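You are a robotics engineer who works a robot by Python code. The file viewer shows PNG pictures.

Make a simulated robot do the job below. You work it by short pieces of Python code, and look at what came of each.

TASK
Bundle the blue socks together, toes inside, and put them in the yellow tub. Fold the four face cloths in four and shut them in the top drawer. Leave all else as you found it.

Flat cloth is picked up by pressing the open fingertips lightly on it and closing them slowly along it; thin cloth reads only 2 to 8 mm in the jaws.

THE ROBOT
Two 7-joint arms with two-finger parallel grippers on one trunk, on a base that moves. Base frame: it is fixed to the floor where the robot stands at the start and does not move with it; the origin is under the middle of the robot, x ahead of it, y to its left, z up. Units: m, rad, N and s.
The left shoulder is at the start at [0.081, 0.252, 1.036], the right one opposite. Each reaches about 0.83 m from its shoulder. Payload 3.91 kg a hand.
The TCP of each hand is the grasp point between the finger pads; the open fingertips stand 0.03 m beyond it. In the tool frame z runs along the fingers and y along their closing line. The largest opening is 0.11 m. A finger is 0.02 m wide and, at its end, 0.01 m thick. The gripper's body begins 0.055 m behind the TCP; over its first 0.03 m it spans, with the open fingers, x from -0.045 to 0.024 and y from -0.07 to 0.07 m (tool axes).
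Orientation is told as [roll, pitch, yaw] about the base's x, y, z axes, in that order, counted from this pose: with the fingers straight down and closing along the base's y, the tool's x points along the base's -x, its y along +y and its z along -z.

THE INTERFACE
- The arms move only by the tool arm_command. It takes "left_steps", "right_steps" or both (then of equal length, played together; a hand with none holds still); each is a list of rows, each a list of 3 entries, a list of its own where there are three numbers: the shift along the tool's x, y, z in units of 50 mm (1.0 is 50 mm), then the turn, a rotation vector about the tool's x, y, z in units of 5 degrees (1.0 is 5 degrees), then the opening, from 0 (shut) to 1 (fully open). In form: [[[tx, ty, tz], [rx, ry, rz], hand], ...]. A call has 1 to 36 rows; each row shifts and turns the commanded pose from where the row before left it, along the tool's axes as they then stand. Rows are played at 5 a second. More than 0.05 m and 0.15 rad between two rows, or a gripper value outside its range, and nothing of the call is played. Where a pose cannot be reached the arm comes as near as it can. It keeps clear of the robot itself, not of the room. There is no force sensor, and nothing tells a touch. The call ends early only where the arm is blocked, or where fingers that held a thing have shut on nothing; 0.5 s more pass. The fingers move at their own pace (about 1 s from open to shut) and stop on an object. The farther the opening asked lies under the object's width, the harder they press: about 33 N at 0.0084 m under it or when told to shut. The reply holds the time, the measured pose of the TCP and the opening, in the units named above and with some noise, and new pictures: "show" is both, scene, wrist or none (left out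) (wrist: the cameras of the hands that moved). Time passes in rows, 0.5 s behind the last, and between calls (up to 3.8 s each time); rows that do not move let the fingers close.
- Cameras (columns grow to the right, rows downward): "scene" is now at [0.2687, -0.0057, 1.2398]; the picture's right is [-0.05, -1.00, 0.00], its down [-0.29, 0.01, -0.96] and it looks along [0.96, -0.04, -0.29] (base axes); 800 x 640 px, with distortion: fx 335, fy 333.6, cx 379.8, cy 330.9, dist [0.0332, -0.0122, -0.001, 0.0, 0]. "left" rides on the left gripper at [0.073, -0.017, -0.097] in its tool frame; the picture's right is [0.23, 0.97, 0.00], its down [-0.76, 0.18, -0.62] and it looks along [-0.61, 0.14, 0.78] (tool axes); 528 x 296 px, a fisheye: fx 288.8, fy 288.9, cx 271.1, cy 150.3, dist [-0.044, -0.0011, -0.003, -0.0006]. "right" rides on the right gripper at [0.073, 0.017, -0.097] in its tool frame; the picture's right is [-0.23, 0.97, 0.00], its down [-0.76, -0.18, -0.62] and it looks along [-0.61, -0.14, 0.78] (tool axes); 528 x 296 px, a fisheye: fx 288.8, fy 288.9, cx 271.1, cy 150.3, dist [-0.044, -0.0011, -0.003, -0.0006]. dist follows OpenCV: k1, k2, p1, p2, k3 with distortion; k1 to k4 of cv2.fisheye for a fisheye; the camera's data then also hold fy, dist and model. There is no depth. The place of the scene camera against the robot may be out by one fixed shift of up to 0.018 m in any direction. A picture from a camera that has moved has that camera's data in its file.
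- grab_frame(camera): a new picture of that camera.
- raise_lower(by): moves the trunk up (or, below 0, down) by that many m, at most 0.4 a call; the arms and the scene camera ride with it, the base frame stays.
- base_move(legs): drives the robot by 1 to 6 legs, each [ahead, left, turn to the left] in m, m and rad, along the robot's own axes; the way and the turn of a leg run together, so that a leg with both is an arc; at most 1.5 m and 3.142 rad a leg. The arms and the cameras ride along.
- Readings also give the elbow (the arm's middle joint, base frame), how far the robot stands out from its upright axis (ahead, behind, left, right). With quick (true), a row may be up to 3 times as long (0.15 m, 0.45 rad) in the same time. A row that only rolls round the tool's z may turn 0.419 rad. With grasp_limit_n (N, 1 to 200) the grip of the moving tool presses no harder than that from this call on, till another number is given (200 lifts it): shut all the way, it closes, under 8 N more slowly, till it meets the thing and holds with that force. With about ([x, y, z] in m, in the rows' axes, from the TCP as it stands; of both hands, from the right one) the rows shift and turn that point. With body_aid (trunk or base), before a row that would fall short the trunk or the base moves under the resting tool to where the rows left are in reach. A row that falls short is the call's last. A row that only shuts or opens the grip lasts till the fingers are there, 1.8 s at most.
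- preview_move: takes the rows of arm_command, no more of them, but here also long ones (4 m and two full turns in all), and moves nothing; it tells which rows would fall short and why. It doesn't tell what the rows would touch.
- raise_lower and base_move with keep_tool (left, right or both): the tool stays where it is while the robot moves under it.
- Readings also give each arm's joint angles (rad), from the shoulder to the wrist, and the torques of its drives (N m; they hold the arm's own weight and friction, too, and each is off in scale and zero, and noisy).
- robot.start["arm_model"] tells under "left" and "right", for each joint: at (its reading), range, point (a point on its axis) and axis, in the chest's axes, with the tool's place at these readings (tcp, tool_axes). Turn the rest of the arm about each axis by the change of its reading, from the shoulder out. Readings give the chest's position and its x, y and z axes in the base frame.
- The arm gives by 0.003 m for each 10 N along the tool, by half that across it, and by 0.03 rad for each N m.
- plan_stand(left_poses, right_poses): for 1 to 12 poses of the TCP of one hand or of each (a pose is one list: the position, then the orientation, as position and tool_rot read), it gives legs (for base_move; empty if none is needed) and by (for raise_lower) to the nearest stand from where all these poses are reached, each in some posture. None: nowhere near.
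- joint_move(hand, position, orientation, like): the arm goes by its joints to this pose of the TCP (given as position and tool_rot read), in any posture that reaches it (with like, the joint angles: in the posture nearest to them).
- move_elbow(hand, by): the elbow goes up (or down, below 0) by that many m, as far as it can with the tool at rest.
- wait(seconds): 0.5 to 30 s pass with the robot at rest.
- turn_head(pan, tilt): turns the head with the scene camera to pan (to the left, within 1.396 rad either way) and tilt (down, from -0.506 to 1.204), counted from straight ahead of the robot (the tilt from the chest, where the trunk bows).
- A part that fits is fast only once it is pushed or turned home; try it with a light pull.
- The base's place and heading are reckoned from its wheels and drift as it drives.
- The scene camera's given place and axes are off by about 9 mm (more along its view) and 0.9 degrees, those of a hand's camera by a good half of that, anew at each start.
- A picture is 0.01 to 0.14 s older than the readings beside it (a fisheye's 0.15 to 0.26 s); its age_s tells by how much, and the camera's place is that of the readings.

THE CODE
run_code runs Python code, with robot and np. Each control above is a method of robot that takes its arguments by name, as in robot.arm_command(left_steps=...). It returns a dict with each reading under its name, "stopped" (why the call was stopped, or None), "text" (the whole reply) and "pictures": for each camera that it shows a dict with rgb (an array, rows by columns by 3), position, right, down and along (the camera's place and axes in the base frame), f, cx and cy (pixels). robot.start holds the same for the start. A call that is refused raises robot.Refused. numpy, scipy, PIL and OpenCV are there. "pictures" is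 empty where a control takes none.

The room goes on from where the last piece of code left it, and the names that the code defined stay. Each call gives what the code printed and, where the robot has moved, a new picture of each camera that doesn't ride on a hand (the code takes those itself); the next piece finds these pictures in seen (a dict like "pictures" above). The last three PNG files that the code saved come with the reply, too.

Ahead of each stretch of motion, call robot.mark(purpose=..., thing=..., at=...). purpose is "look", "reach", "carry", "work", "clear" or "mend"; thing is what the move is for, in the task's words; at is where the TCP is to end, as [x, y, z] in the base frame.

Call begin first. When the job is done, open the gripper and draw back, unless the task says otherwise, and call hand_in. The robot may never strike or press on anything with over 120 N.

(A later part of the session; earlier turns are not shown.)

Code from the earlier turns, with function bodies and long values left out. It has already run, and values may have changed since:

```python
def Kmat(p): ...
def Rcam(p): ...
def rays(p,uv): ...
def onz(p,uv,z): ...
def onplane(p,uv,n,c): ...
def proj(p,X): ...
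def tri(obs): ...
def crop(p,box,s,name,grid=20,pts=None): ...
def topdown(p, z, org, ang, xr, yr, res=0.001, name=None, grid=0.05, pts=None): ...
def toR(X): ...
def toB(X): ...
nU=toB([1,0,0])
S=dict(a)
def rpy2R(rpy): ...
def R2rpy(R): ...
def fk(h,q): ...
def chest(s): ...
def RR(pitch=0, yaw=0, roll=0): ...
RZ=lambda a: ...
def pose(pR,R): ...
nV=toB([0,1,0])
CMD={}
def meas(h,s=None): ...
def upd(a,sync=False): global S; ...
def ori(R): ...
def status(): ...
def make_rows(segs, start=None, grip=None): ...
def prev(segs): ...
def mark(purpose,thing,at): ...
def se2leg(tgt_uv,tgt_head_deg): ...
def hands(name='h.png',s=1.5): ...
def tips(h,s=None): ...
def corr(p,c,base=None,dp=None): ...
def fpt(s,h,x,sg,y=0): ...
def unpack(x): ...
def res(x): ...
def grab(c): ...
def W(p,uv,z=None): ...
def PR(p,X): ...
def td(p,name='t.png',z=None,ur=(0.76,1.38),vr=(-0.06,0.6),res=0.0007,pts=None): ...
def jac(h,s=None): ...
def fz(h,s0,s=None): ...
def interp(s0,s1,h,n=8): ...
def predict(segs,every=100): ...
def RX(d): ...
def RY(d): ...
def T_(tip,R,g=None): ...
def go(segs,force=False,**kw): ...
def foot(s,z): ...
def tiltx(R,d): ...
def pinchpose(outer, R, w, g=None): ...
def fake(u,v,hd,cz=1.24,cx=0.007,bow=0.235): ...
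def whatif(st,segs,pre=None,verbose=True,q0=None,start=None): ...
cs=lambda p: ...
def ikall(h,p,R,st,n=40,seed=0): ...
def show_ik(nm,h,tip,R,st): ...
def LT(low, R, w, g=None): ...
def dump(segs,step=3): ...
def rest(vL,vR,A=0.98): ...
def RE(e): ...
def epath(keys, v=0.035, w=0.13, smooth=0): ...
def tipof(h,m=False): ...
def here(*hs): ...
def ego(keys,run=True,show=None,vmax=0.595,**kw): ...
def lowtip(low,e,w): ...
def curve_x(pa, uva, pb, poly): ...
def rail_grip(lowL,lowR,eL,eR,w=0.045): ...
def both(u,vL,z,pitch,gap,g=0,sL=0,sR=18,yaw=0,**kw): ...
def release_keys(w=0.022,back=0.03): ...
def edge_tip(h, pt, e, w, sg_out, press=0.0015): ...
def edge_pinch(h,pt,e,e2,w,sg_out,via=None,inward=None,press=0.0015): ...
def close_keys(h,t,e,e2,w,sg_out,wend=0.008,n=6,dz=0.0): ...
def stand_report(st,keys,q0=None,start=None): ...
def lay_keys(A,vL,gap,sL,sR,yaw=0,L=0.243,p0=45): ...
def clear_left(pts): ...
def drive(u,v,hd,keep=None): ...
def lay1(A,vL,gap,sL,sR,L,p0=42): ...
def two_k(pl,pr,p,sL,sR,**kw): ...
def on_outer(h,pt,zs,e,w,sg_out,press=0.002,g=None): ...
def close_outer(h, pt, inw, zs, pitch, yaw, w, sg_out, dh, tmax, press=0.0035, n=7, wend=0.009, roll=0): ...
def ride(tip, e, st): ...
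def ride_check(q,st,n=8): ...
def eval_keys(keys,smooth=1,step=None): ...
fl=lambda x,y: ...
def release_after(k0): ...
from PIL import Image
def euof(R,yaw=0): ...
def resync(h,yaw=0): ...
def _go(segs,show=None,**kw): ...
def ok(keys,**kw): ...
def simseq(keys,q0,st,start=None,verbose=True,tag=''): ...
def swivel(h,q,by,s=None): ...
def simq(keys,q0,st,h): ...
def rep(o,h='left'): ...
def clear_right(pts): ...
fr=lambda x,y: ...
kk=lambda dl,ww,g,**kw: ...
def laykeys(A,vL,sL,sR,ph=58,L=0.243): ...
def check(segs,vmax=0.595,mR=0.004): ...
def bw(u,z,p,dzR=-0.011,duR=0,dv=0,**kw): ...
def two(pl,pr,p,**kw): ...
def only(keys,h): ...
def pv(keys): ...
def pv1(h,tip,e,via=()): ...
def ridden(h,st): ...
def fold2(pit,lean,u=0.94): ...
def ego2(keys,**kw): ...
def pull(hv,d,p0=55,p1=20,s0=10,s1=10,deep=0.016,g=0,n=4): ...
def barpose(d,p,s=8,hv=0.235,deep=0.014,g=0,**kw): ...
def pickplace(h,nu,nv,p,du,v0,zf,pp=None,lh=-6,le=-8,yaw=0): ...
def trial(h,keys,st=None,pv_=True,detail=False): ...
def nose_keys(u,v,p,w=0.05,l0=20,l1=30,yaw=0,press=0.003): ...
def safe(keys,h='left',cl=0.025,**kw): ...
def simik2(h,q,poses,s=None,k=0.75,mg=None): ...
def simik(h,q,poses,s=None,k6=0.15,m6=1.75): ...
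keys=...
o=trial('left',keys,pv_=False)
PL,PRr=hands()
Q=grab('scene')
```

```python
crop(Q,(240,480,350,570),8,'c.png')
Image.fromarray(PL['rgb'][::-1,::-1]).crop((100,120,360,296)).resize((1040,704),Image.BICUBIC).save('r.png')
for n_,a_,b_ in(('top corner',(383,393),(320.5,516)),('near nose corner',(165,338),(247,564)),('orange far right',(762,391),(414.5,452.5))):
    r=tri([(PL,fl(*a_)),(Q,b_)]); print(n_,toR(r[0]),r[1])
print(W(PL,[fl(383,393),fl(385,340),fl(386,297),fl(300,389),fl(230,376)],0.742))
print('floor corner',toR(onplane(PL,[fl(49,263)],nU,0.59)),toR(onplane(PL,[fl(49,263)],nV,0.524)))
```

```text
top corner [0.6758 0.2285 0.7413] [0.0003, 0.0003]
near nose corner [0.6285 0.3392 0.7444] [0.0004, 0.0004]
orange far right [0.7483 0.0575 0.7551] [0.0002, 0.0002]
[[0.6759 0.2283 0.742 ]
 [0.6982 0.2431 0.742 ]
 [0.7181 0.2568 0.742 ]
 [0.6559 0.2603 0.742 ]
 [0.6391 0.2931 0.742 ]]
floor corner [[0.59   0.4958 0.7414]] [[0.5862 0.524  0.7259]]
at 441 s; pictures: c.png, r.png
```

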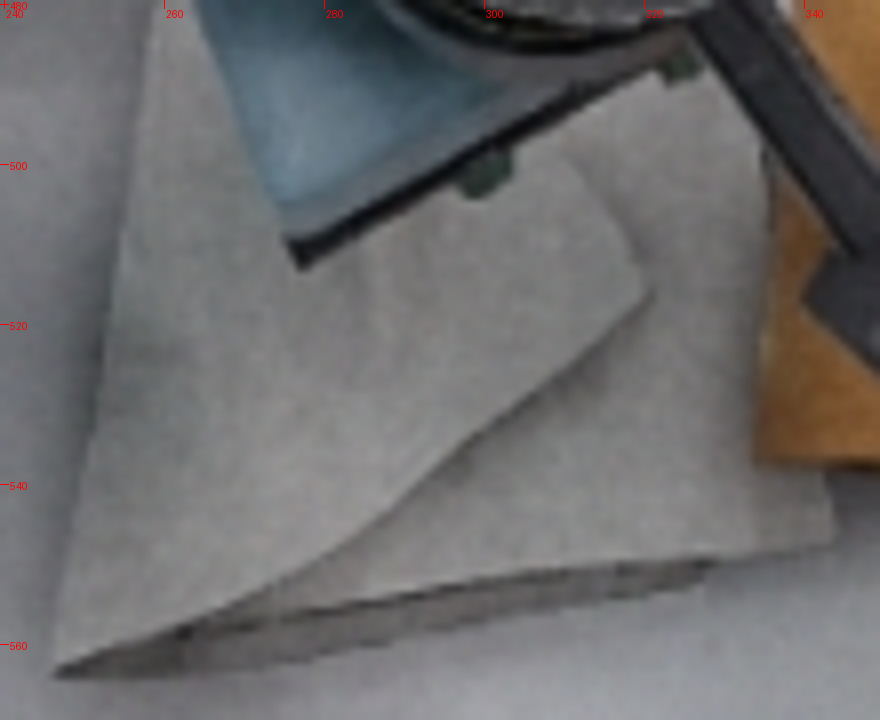

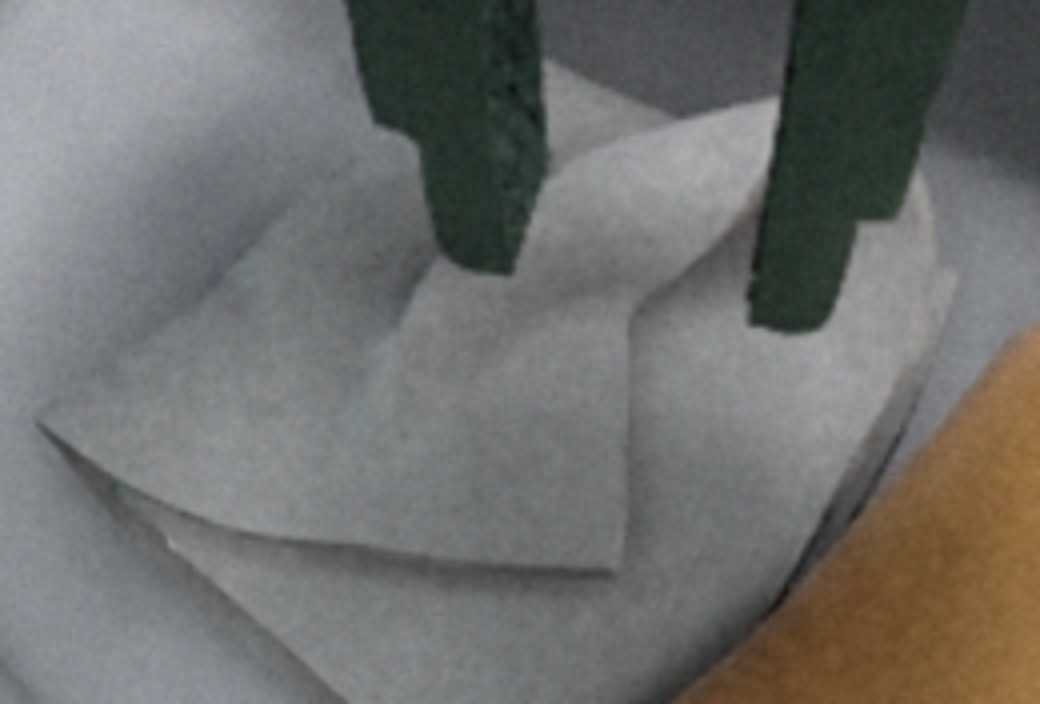

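```python
P=np.array([0.690,0.2378]); out=np.array([0.56,-0.83]); w=0.027; e0=(3,34,0,8)
k0=on_outer('left',P+out*0.005,0.7375,e0,w,-1,0.0012); t0=k0['left'][0]; print(t0)
ck=close_keys('left',t0,e0,(3,34,0,16),w,-1,wend=0.005,n=6,dz=-0.0005)
for k_ in ck: print(np.round(k_['left'][0],4))
ap=[dict(left=(t0+[0,0,0.012],e0,w/0.11),v=0.015)]
if safe(ap+[k0]+ck):
    mark('mend','white face cloth',t0+[0,0,0.03])
    ego(ap,vmax=0.6); s0=dict(S)
    ego([dict(k0,v=0.005)],vmax=0.6); print('touch N',round(fz('left',s0),1),meas('left')[0]-CMD['left'][0])
    hands()
```

```text
[0.6852 0.2447 0.7395]
[0.684  0.2466 0.7389]
[0.6827 0.2485 0.7389]
[0.6814 0.2503 0.7392]
[0.6802 0.2522 0.7396]
[0.6791 0.2537 0.7402]
[0.6791 0.2537 0.7402]
[0.6791 0.2537 0.7402]
14 clear 0.059 end [0.76 0.48 1.05] v[0.48 0.50] zmin 1.05 q2[0.40 0.46] q4[1.89 2.06] q6[-1.52 -1.44] err 0.0001
14 rows: every row is in reach
touch N 7.8 [ 0.0012 -0.0007  0.002 ]
at 443 s; pictures: scene, h.png
```

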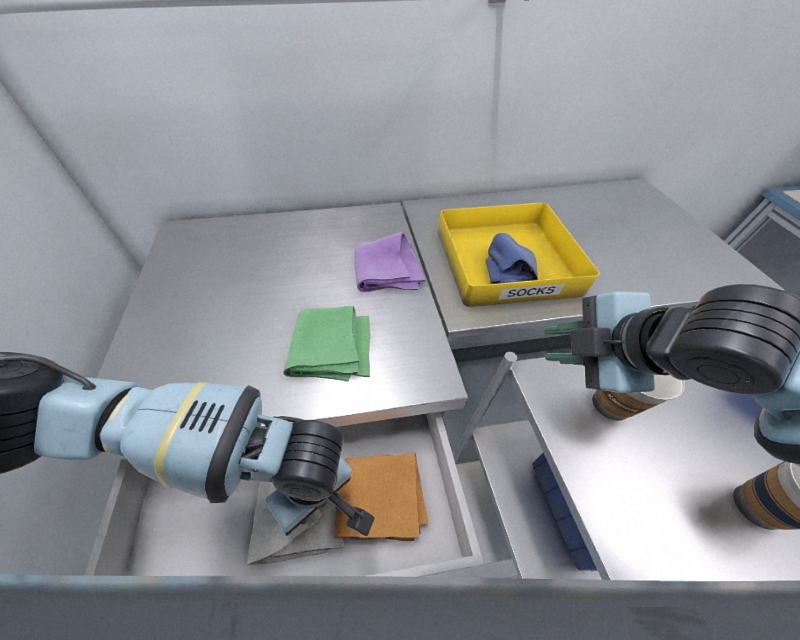

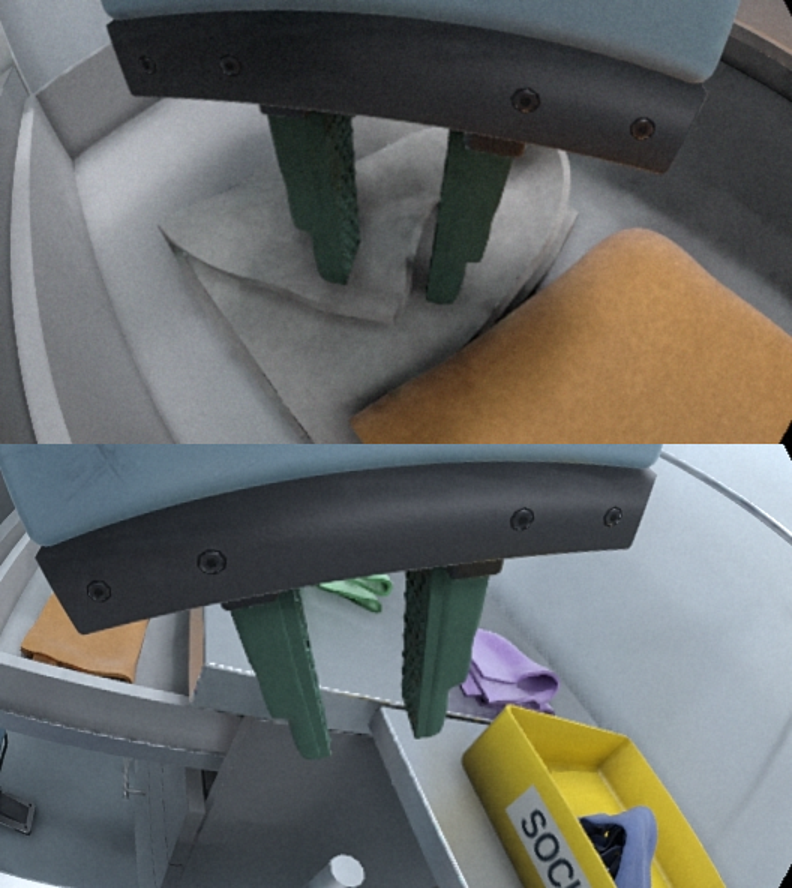

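```python
ck=close_keys('left',t0,e0,(3,34,0,16),w,-1,wend=0.005,n=6,dz=0.0012)
ego(ck,vmax=0.6); print('w',S['left_gripper_width'],meas('left')[0]-CMD['left'][0]); hands('a.png')
tl,el,_=ck[-1]['left']
if S['left_gripper_width']>0.0018:
    ego([dict(left=(tl+[-0.004,-0.002,0.014],el,0),v=0.006)],vmax=0.6); print('w',S['left_gripper_width'])
hands(); Q=grab('scene'); crop(Q,(230,440,400,580),5,'c.png')
```

```text
w 0.0047 [ 0.0014 -0.0015  0.0014]
w 0.0027
at 450 s; pictures: scene, a.png, h.png, c.png
```

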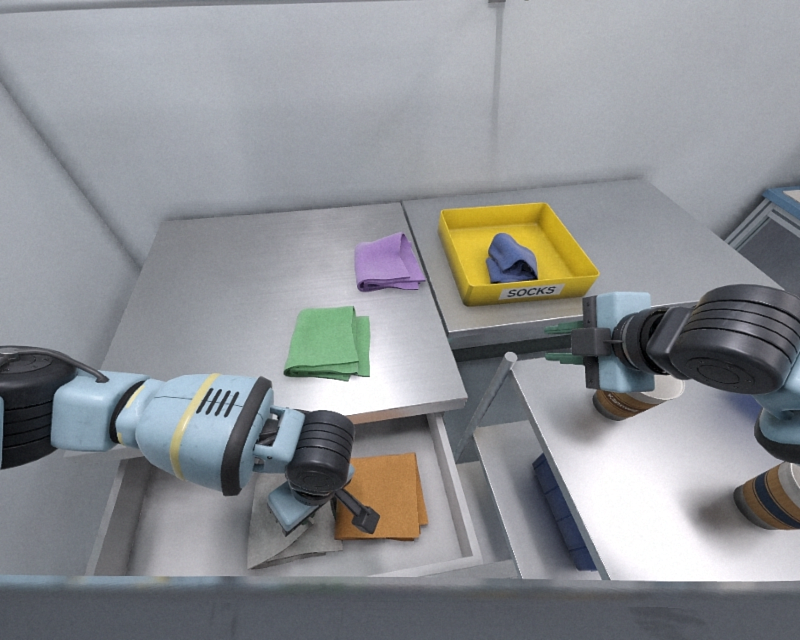

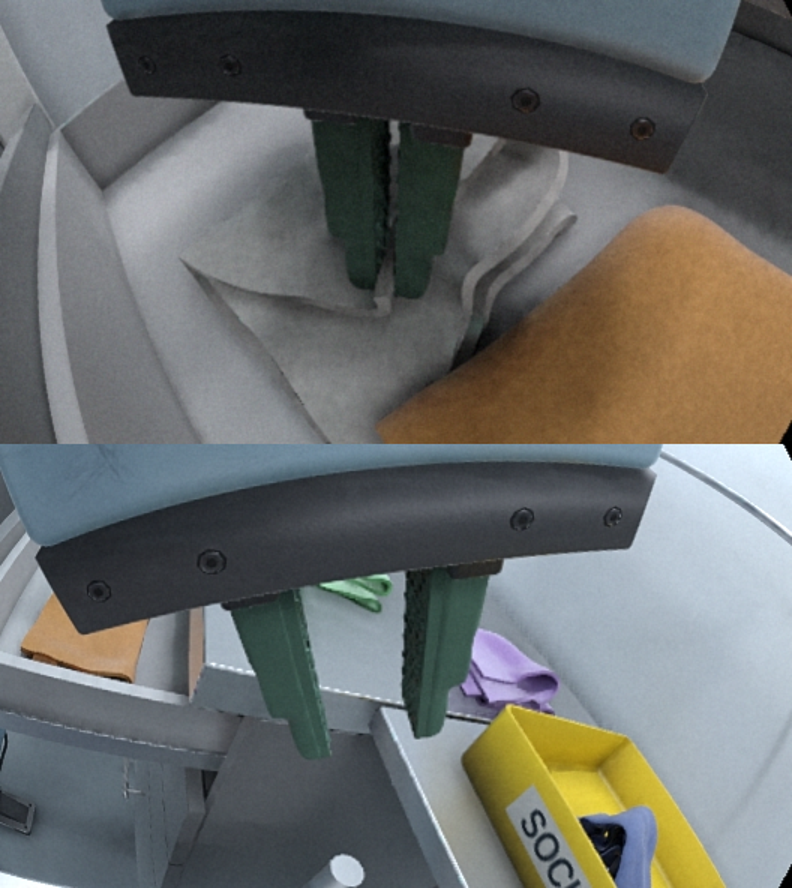

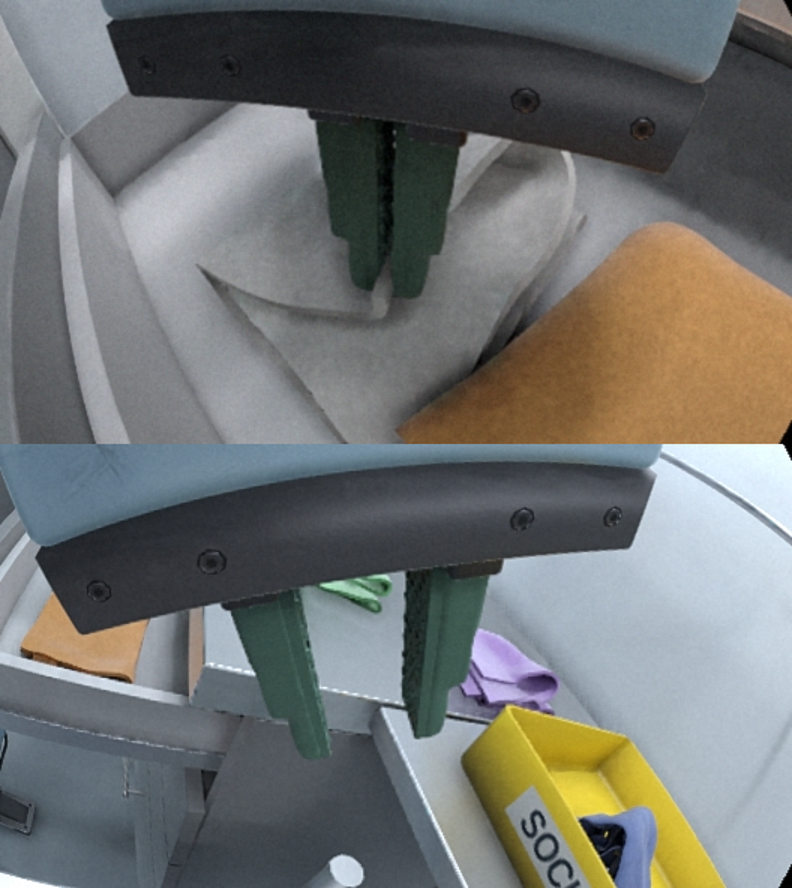

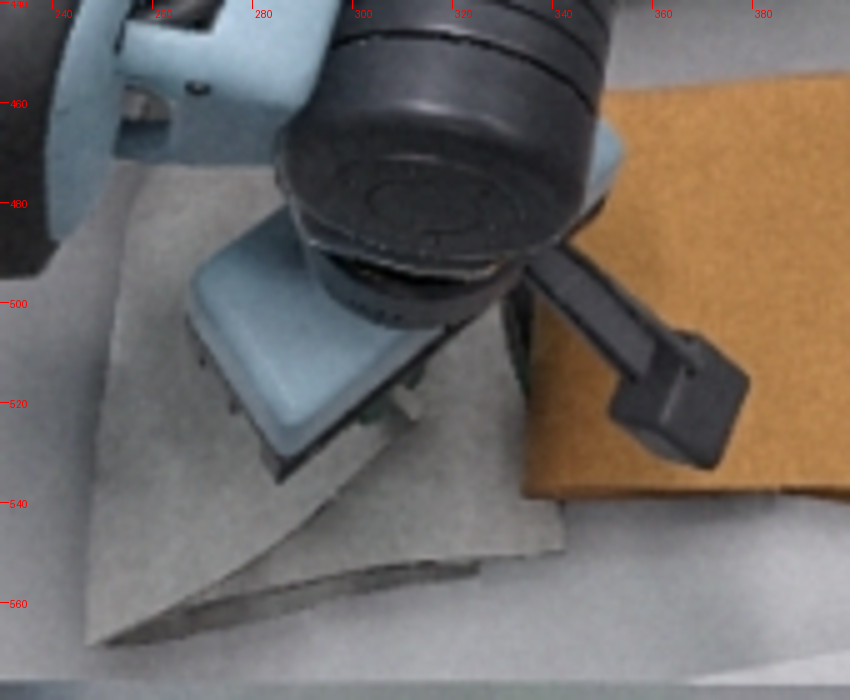

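```python
keys=[dict(left=([0.660,0.243,0.757],(1,18,0,16),0),v=0.007),dict(left=([0.645,0.234,0.750],(0,3,0,16),0),v=0.007)]
if safe(keys):
    mark('mend','white face cloth',[0.645,0.226,0.779])
    ego(keys,vmax=0.6); print('w',S['left_gripper_width'])
hands(); Q=grab('scene'); crop(Q,(230,440,400,580),5,'c.png')
```

```text
6 clear 0.059 end [0.77 0.44 1.06] v[0.44 0.48] zmin 1.06 q2[0.27 0.39] q4[1.95 1.97] q6[-1.56 -1.56] err 0.0000
6 rows: every row is in reach
w 0.0025
at 452 s; pictures: scene, h.png, c.png
```

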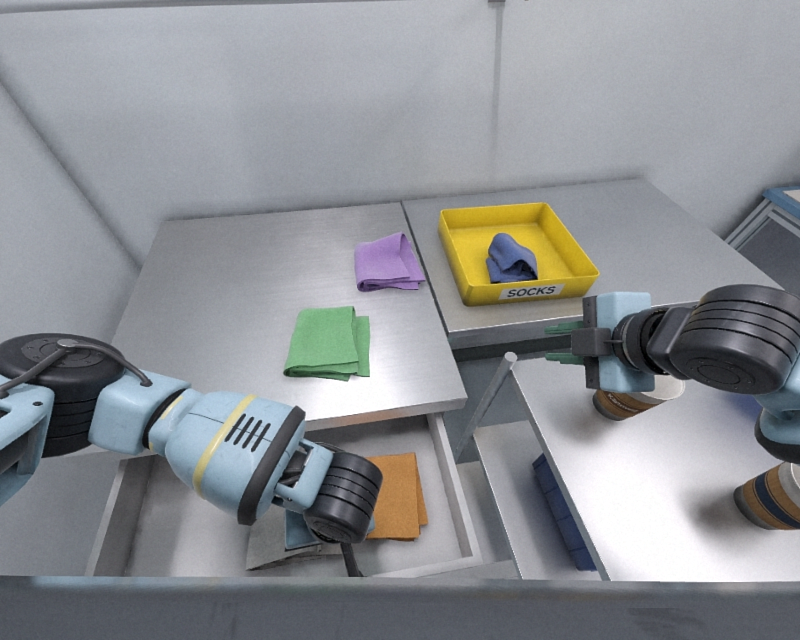

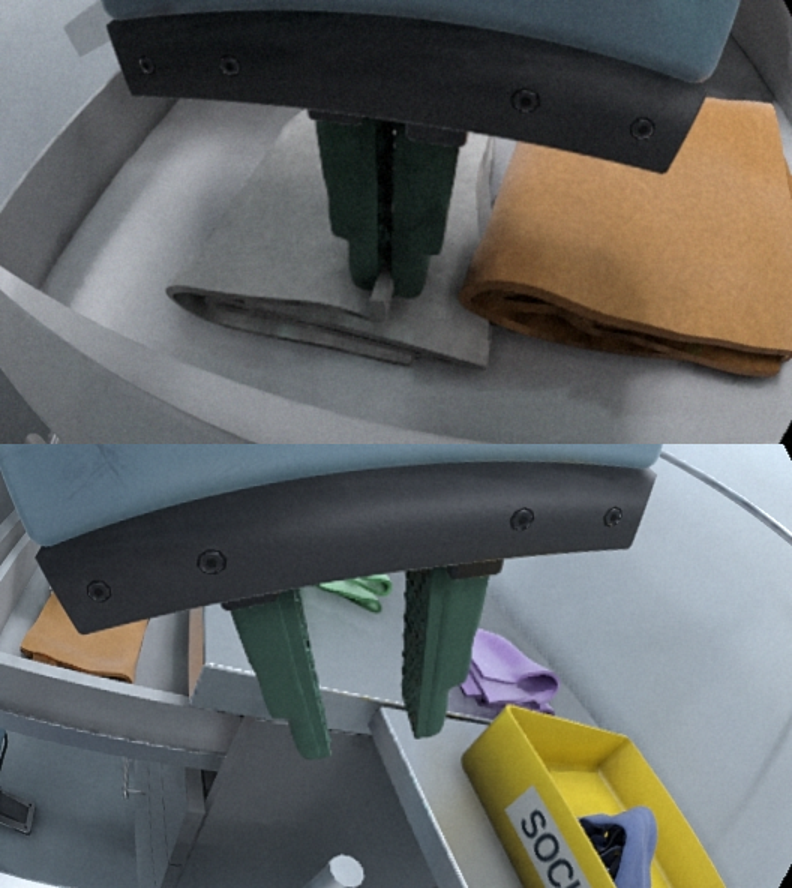

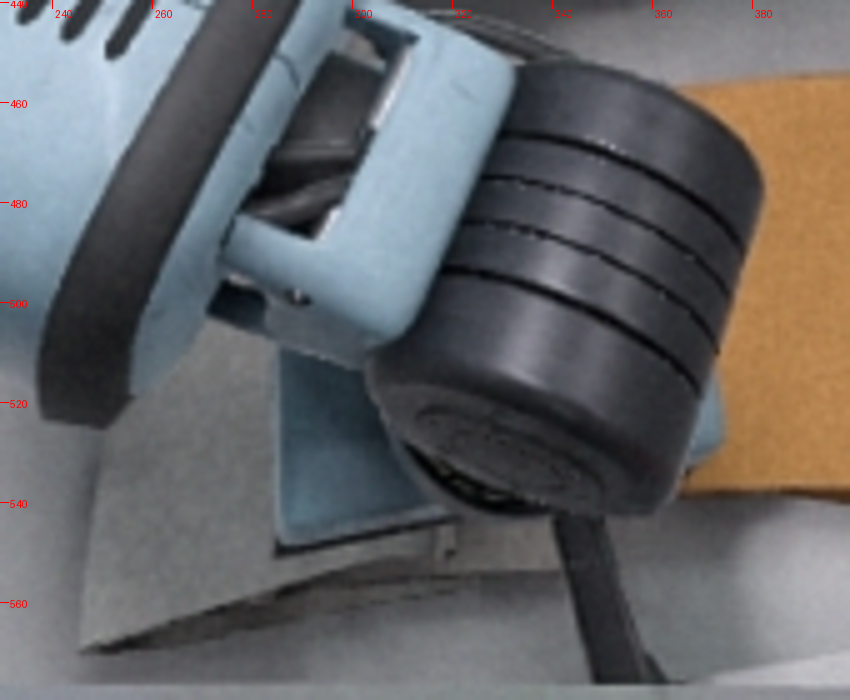

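```python
keys=[dict(left=([0.645,0.226,0.749],(0,3,0,16),0.2),n=3),dict(left=([0.648,0.22,0.772],(0,2,0,16),0.24),v=0.01),dict(left=([0.69,0.262,0.79],(2,0,0,18),0.0),v=0.02,n=4)]
if safe(keys):
    mark('mend','white face cloth',[0.689,0.253,0.818])
    ego(keys,vmax=0.6); status()
PL,PRr=hands(); Q=grab('scene'); crop(Q,(230,440,400,580),5,'c.png')
```

```text
10 clear 0.059 end [0.78 0.47 1.09] v[0.43 0.47] zmin 1.05 q2[0.24 0.37] q4[1.95 2.06] q6[-1.61 -1.56] err 0.0000
10 rows: every row is in reach
t 454.5 base [0.4212 0.1766] head -8.7 chest [0.4268 0.1751 1.2387] bow 0.24 out [0.46, 0.28, 0.41, 0.62] trunk [-0.487, 0.027]
left [0.6896 0.2528 0.8179] fing [ 0.04  0.3  -0.95] close [-0.01  0.95  0.3 ] w 0.0 elb [0.7859 0.4691 1.097 ] q [ 1.41  0.36 -1.98  2.06  1.06 -1.6   2.01] cmd-meas [-0.0006 -0.      0.0006]
right [ 0.7991 -0.1507  0.9784] fing [ 0.59  0.12 -0.8 ] close [-0.81  0.12 -0.57] w 0.0278 elb [ 0.4556 -0.3731  1.086 ] q [ 0.66  1.08 -0.63  2.31  0.77 -1.22 -0.66] cmd-meas [ 0.0002  0.0001 -0.0002]
at 454 s; pictures: scene, h.png, c.png
```

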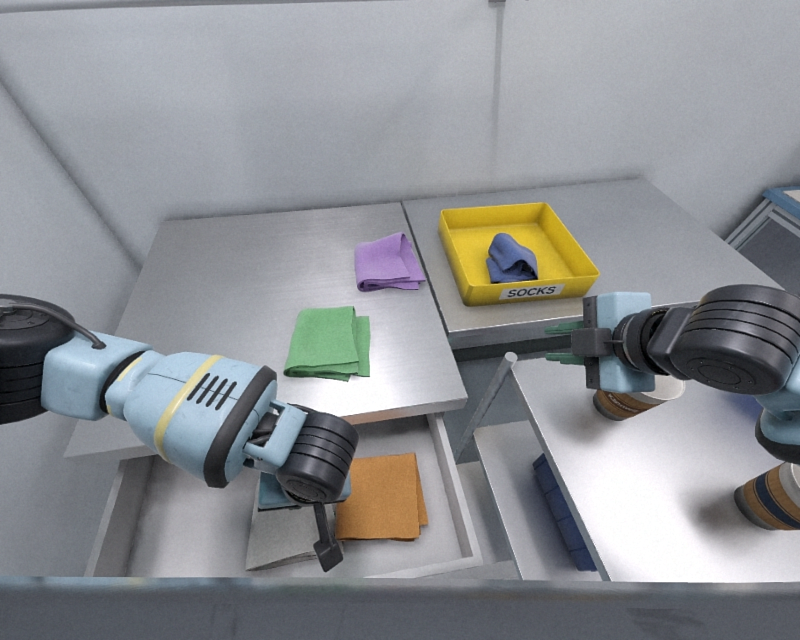

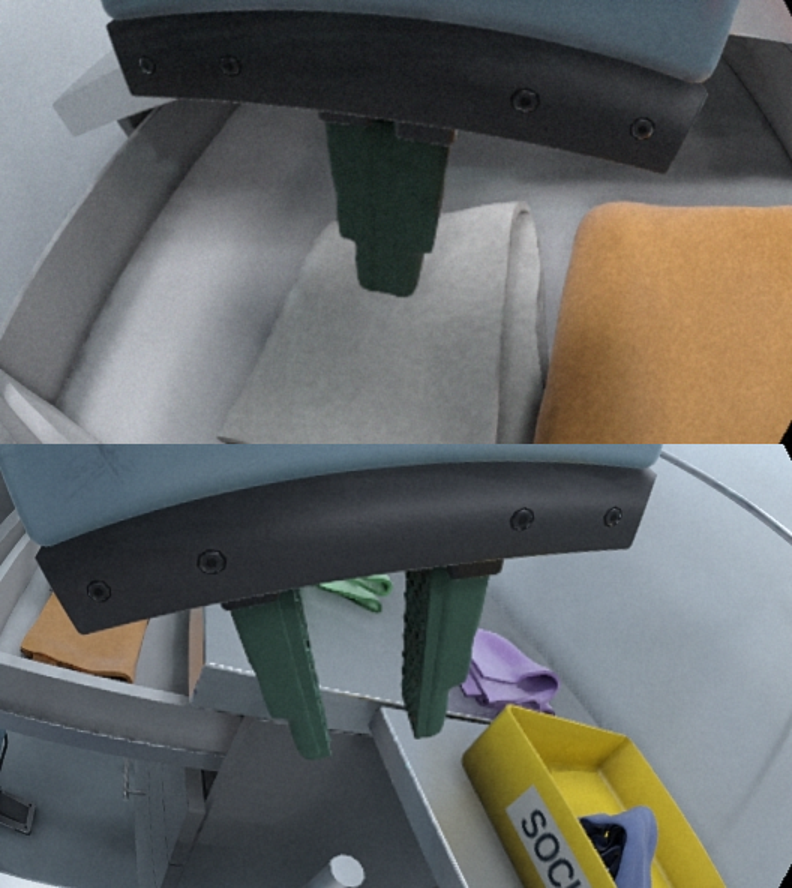

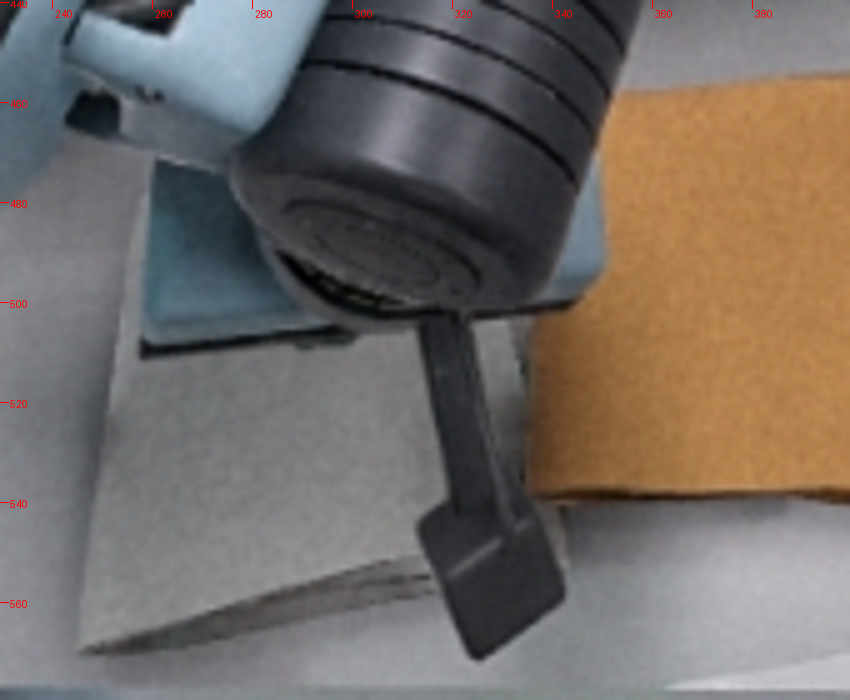

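```python
def flat(u,v,lean,p=2,zc=0.7425,press=0.002,**kw):
    e=(p,0,0,lean); R=RE(e); low=min((R[:,0]*a+R[:,1]*b)[2] for a in(-0.009,0.009) for b in(-0.007,0.007))
    return dict(left=([u,v,zc-press-low],e,0),**kw)
sl=[flat(0.69,0.312,22,v=0.008)]; sl2=[flat(0.69,0.37,29,v=0.012),flat(0.69,0.435,36,v=0.012)]
o=trial('left',[flat(0.69,0.272,18)]+sl+sl2); print([int(1000*clear_left(x[1])) for x in o])
ego([flat(0.69,0.272,18,press=-0.01,v=0.015)],vmax=0.6); s0=dict(S)
ego([flat(0.69,0.272,18,v=0.005)],vmax=0.6); print('touch N',round(fz('left',s0),1),meas('left')[0]-CMD['left'][0])
mark('mend','white face cloth',[0.689,0.417,0.77])
ego(sl,vmax=0.6); print(meas('left')[0]-CMD['left'][0])
PL,PRr=hands(); Q=grab('scene'); crop(Q,(200,440,370,580),5,'c.png')
```

```text
Traceback (most recent call last):
  File "code195", line 4, in <module>
    sl=[flat(0.69,0.312,22,v=0.008)]; sl2=[flat(0.69,0.37,29,v=0.012),flat(0.69,0.435,36,v=0.012)]
        ~~~~^^^^^^^^^^^^^^^^^^^^^^^
TypeError: flat() got multiple values for argument 'v'
at 454 s; pictures: none, as the robot has not moved
```

```python
def flat(u_,v_,lean,p=2,zc=0.7425,press=0.002,**kw):
    e=(p,0,0,lean); R=RE(e); low=min((R[:,0]*a+R[:,1]*b)[2] for a in(-0.009,0.009) for b in(-0.007,0.007))
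    return dict(left=([u_,v_,zc-press-low],e,0),**kw)
sl=[flat(0.69,0.312,22,v=0.008)]; sl2=[flat(0.69,0.37,29,v=0.012),flat(0.69,0.435,36,v=0.012)]
o=trial('left',[flat(0.69,0.272,18)]+sl+sl2); print([int(1000*clear_left(x[1])) for x in o])
mark('mend','white face cloth',[0.689,0.417,0.77])
ego([flat(0.69,0.272,18,press=-0.01,v=0.015)],vmax=0.6); s0=dict(S)
ego([flat(0.69,0.272,18,v=0.005)],vmax=0.6); print('touch N',round(fz('left',s0),1),meas('left')[0]-CMD['left'][0])
ego(sl,vmax=0.6); print(meas('left')[0]-CMD['left'][0])
PL,PRr=hands(); Q=grab('scene'); crop(Q,(200,440,370,580),5,'c.png')
```

```text
left clear 0.043 end [0.75 0.56 1.09] v[0.47 0.56] zmin 1.08 q2[0.36 0.63] q4[1.96 2.06] q6[-1.68 -1.51] err 0.0001 
19 rows: every row is in reach
[60, 60, 60, 60, 60, 60, 60, 60, 60, 60, 60, 60, 60, 59, 58, 57, 54, 50, 46, 43]
touch N 3.4 [ 0.0012 -0.0003  0.001 ]
[ 0.0012 -0.0023  0.0011]
at 458 s; pictures: scene, h.png, c.png
```

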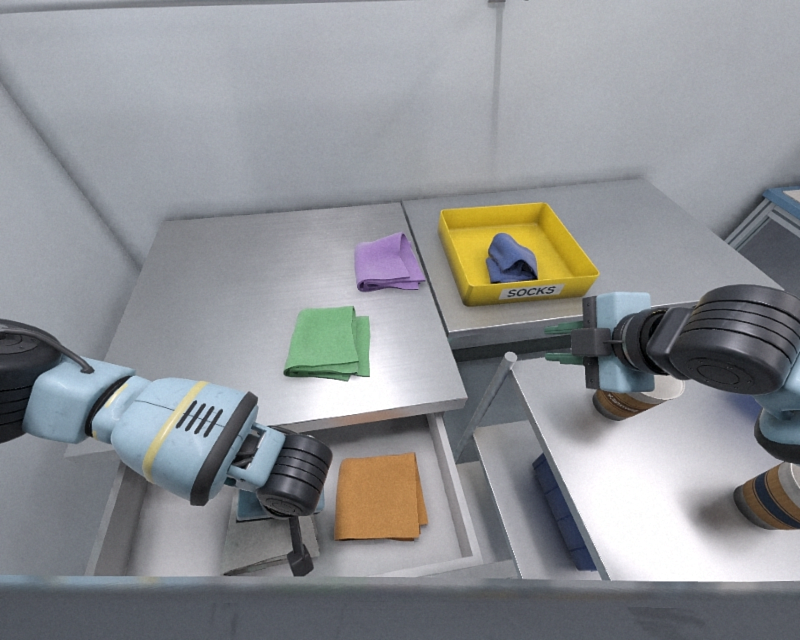

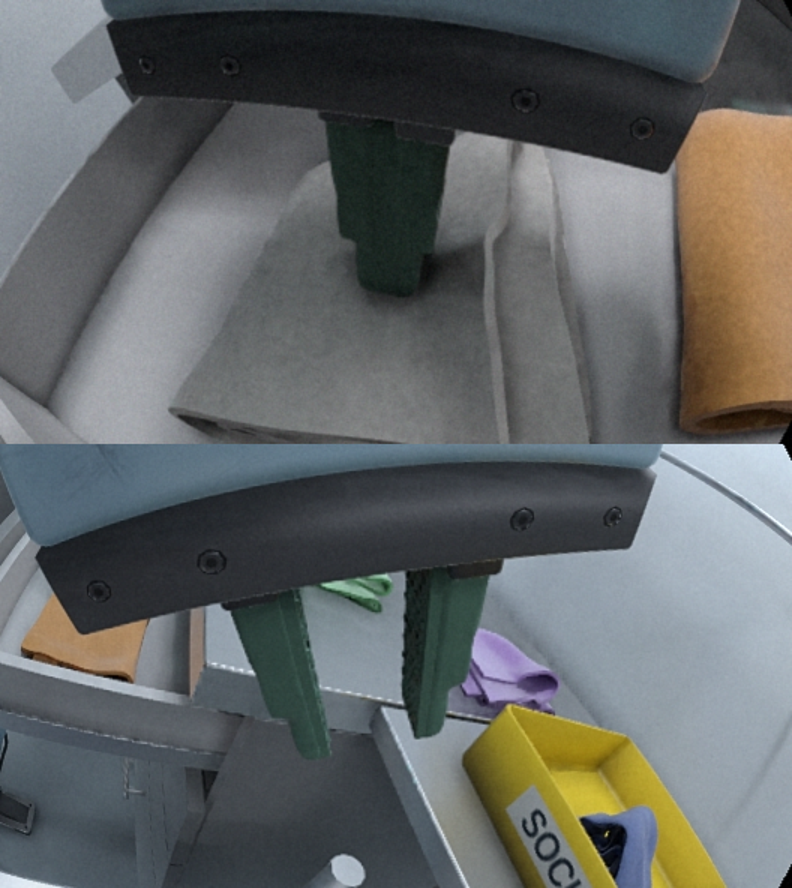

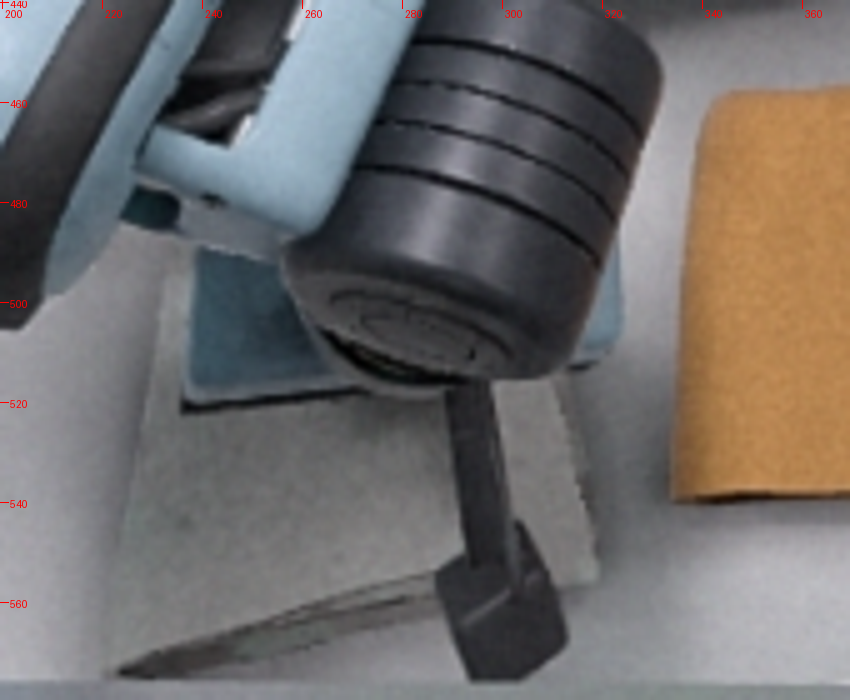

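```python
sl2=[flat(0.69,0.37,28,v=0.011),flat(0.69,0.43,33,v=0.011)]
up=[flat(0.69,0.425,32,press=-0.025,v=0.012),dict(left=([0.685,0.30,0.80],(2,0,0,18),0),v=0.035),dict(left=([0.66,0.16,0.80],(2,0,0,3),0),v=0.035)]
if safe(sl2+up):
    ego(sl2,vmax=0.6); print(meas('left')[0]-CMD['left'][0]); hands('a.png')
    mark('mend','orange face cloth',[0.659,0.158,0.83])
    ego(up,smooth=1,vmax=0.6); status()
PL,PRr=hands(); Q=grab('scene'); td(Q,ur=(0.56,0.80),vr=(-0.02,0.56),res=0.0005,z=0.742)
```

```text
24 clear 0.035 end [0.77 0.43 1.06] v[0.43 0.57] zmin 1.06 q2[0.24 0.68] q4[2.00 2.18] q6[-1.69 -1.54] err 0.0002
24 rows: every row is in reach
[ 0.0015 -0.0019  0.0014]
t 463.7 base [0.4212 0.1766] head -8.7 chest [0.4265 0.1754 1.2393] bow 0.24 out [0.46, 0.28, 0.37, 0.62] trunk [-0.487, 0.027]
left [0.6608 0.1584 0.8294] fing [ 0.04  0.05 -1.  ] close [-0.    1.    0.05] w 0.0 elb [0.7809 0.4229 1.0811] q [ 1.36  0.23 -1.9   2.04  0.97 -1.48  2.09] cmd-meas [-0.0018  0.0001  0.0005]
right [ 0.7992 -0.1505  0.9785] fing [ 0.59  0.12 -0.8 ] close [-0.81  0.12 -0.57] w 0.0278 elb [ 0.4552 -0.3721  1.0861] q [ 0.66  1.08 -0.63  2.31  0.77 -1.22 -0.66] cmd-meas [ 0.0001 -0.0002 -0.0003]
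at 464 s; pictures: scene, a.png, h.png, t.png
```

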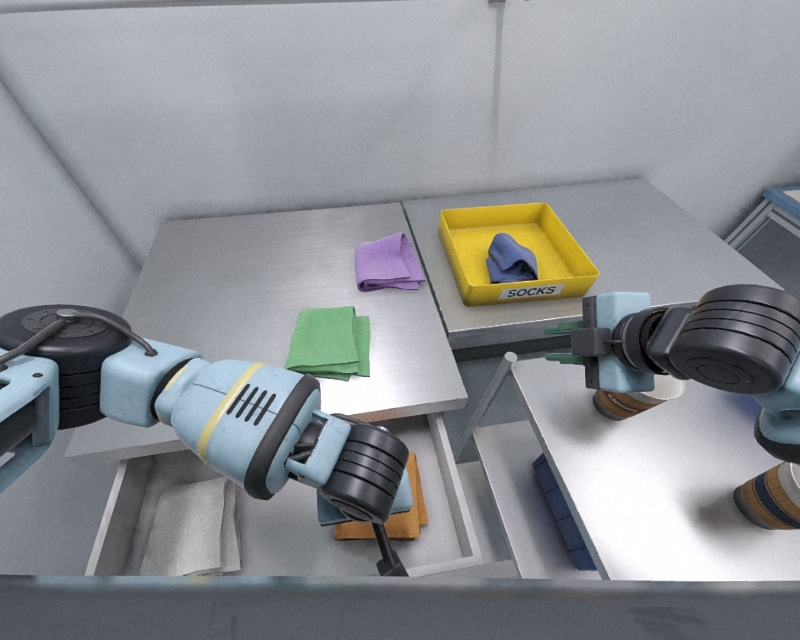

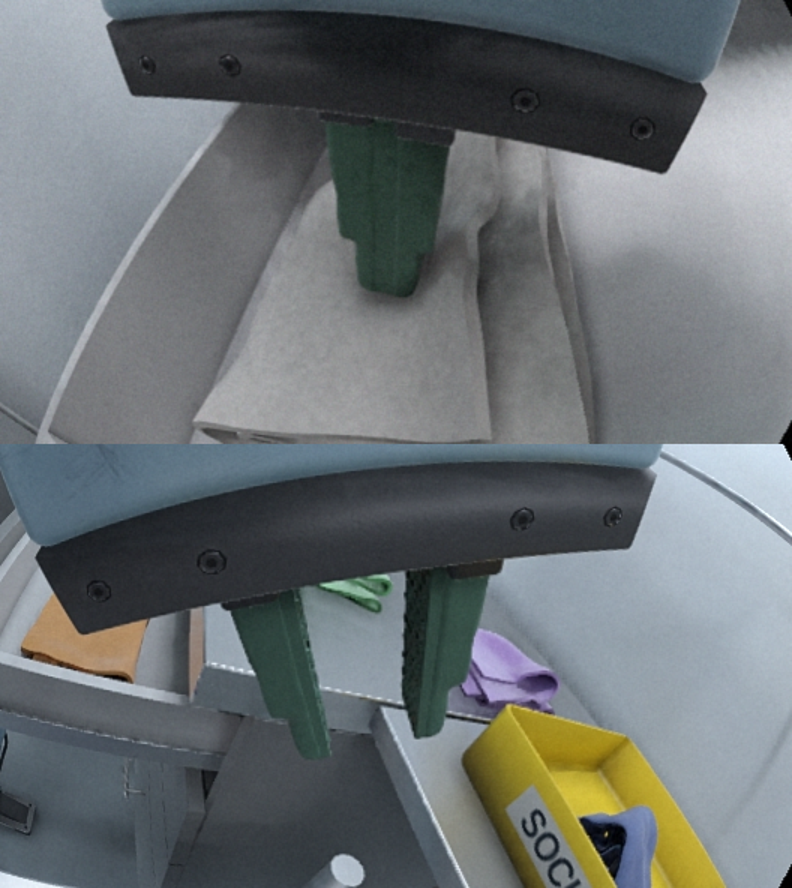

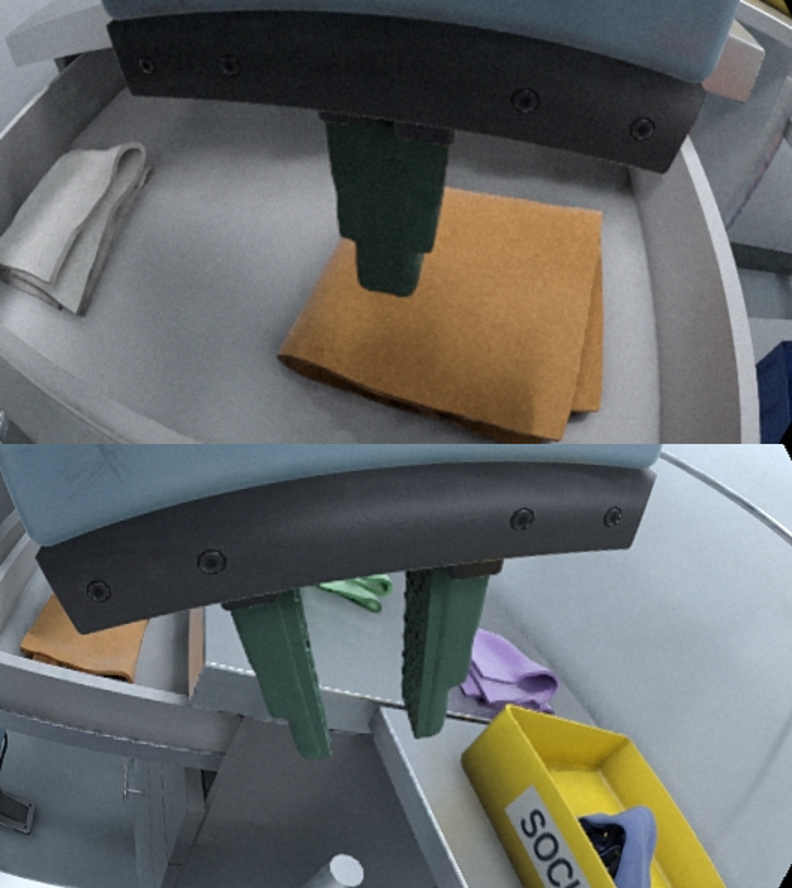

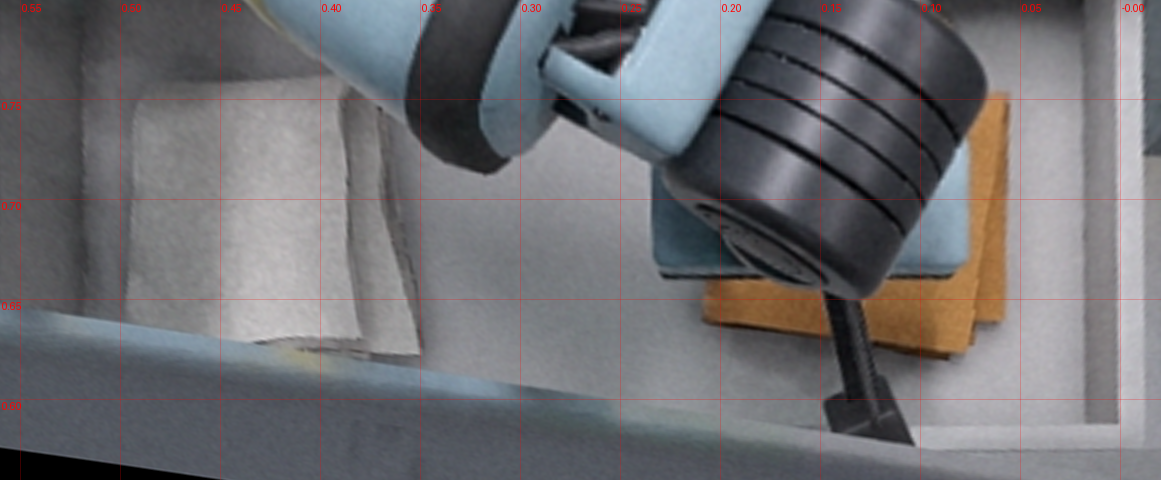

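```python
vv=0.138
sl=[flat(0.69,vv,0,p=10,v=0.016),flat(0.72,vv,0,p=18,v=0.016),flat(0.752,vv,0,p=28,v=0.016),flat(0.79,vv,0,p=40,v=0.016)]
t,e,_=sl[-1]['left']
up=[dict(left=(t+[-0.02,0,0.022],(38,0,0,0),0),v=0.012),dict(left=([0.735,0.145,0.82],(22,0,0,-2),0.2),v=0.025),dict(left=([0.74,0.17,0.91],(12,0,0,-5),0.45),v=0.03),dict(left=([0.85,0.22,0.955],(10,0,0,-10),0.6),v=0.035)]
st_=[flat(0.649,vv,0,p=0,press=-0.012,v=0.02),flat(0.649,vv,0,p=0,v=0.005)]
o=trial('left',st_+sl+up); print([int(1000*clear_left(x[1])) for x in o])
if safe(st_+sl):
    mark('mend','orange face cloth',t-0.03*RE(e)[:,2])
    ego(st_[:1],vmax=0.6); s0=dict(S); ego(st_[1:],vmax=0.6); dz_=(meas('left')[0]-CMD['left'][0])[2]; print('touch N',round(fz('left',s0),1),dz_)
    if 0.0003<dz_<0.004:
        ego(sl,vmax=0.6); print(meas('left')[0]-CMD['left'][0])
PL,PRr=hands(); Q=grab('scene')
```

```text
Traceback (most recent call last):
  File "code198", line 6, in <module>
    o=trial('left',st_+sl+up); print([int(1000*clear_left(x[1])) for x in o])
  File "code157", line 3, in trial
    o=simq([here(h)]+only(keys,h),S[h+'_joint angles'],st,h); print(h,rep(o,h),'cr %.3f'%min(clear_right(x[1]) for x in o) if h=='right' else '')
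  File "code117", line 3, in simq
    sg=epath(keys); rows,traj=make_rows(sg,start={h:T_(keys[0][h][0],RE(keys[0][h][1]))[:2]})
  File "code50", line 11, in epath
    a_,b_=pts[h][-1],tg[h]; Rs=[RE((a_+(b_-a_)*f)[3:7]) for f in np.linspace(0,1,11)]
                                        ~~^~~
ValueError: operands could not be broadcast together with shapes (11,) (8,)
at 464 s; pictures: none, as the robot has not moved
```

```python
import inspect
status()
```

```text
t 463.7 base [0.4212 0.1766] head -8.7 chest [0.4265 0.1754 1.2393] bow 0.24 out [0.46, 0.28, 0.37, 0.62] trunk [-0.487, 0.027]
left [0.6608 0.1584 0.8294] fing [ 0.04  0.05 -1.  ] close [-0.    1.    0.05] w 0.0 elb [0.7809 0.4229 1.0811] q [ 1.36  0.23 -1.9   2.04  0.97 -1.48  2.09] cmd-meas [-0.0018  0.0001  0.0005]
right [ 0.7992 -0.1505  0.9785] fing [ 0.59  0.12 -0.8 ] close [-0.81  0.12 -0.57] w 0.0278 elb [ 0.4552 -0.3721  1.0861] q [ 0.66  1.08 -0.63  2.31  0.77 -1.22 -0.66] cmd-meas [ 0.0001 -0.0002 -0.0003]
at 464 s; pictures: none, as the robot has not moved
```

```python
Q=grab('scene'); Image.fromarray(Q['rgb']).resize((1200,960),Image.BICUBIC).save('s.png')
td(Q,'t.png',z=0.735,ur=(0.5,0.85),vr=(-0.02,0.56))
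L,R=hands()
```

```text
at 464 s; pictures: s.png, t.png, h.png
```

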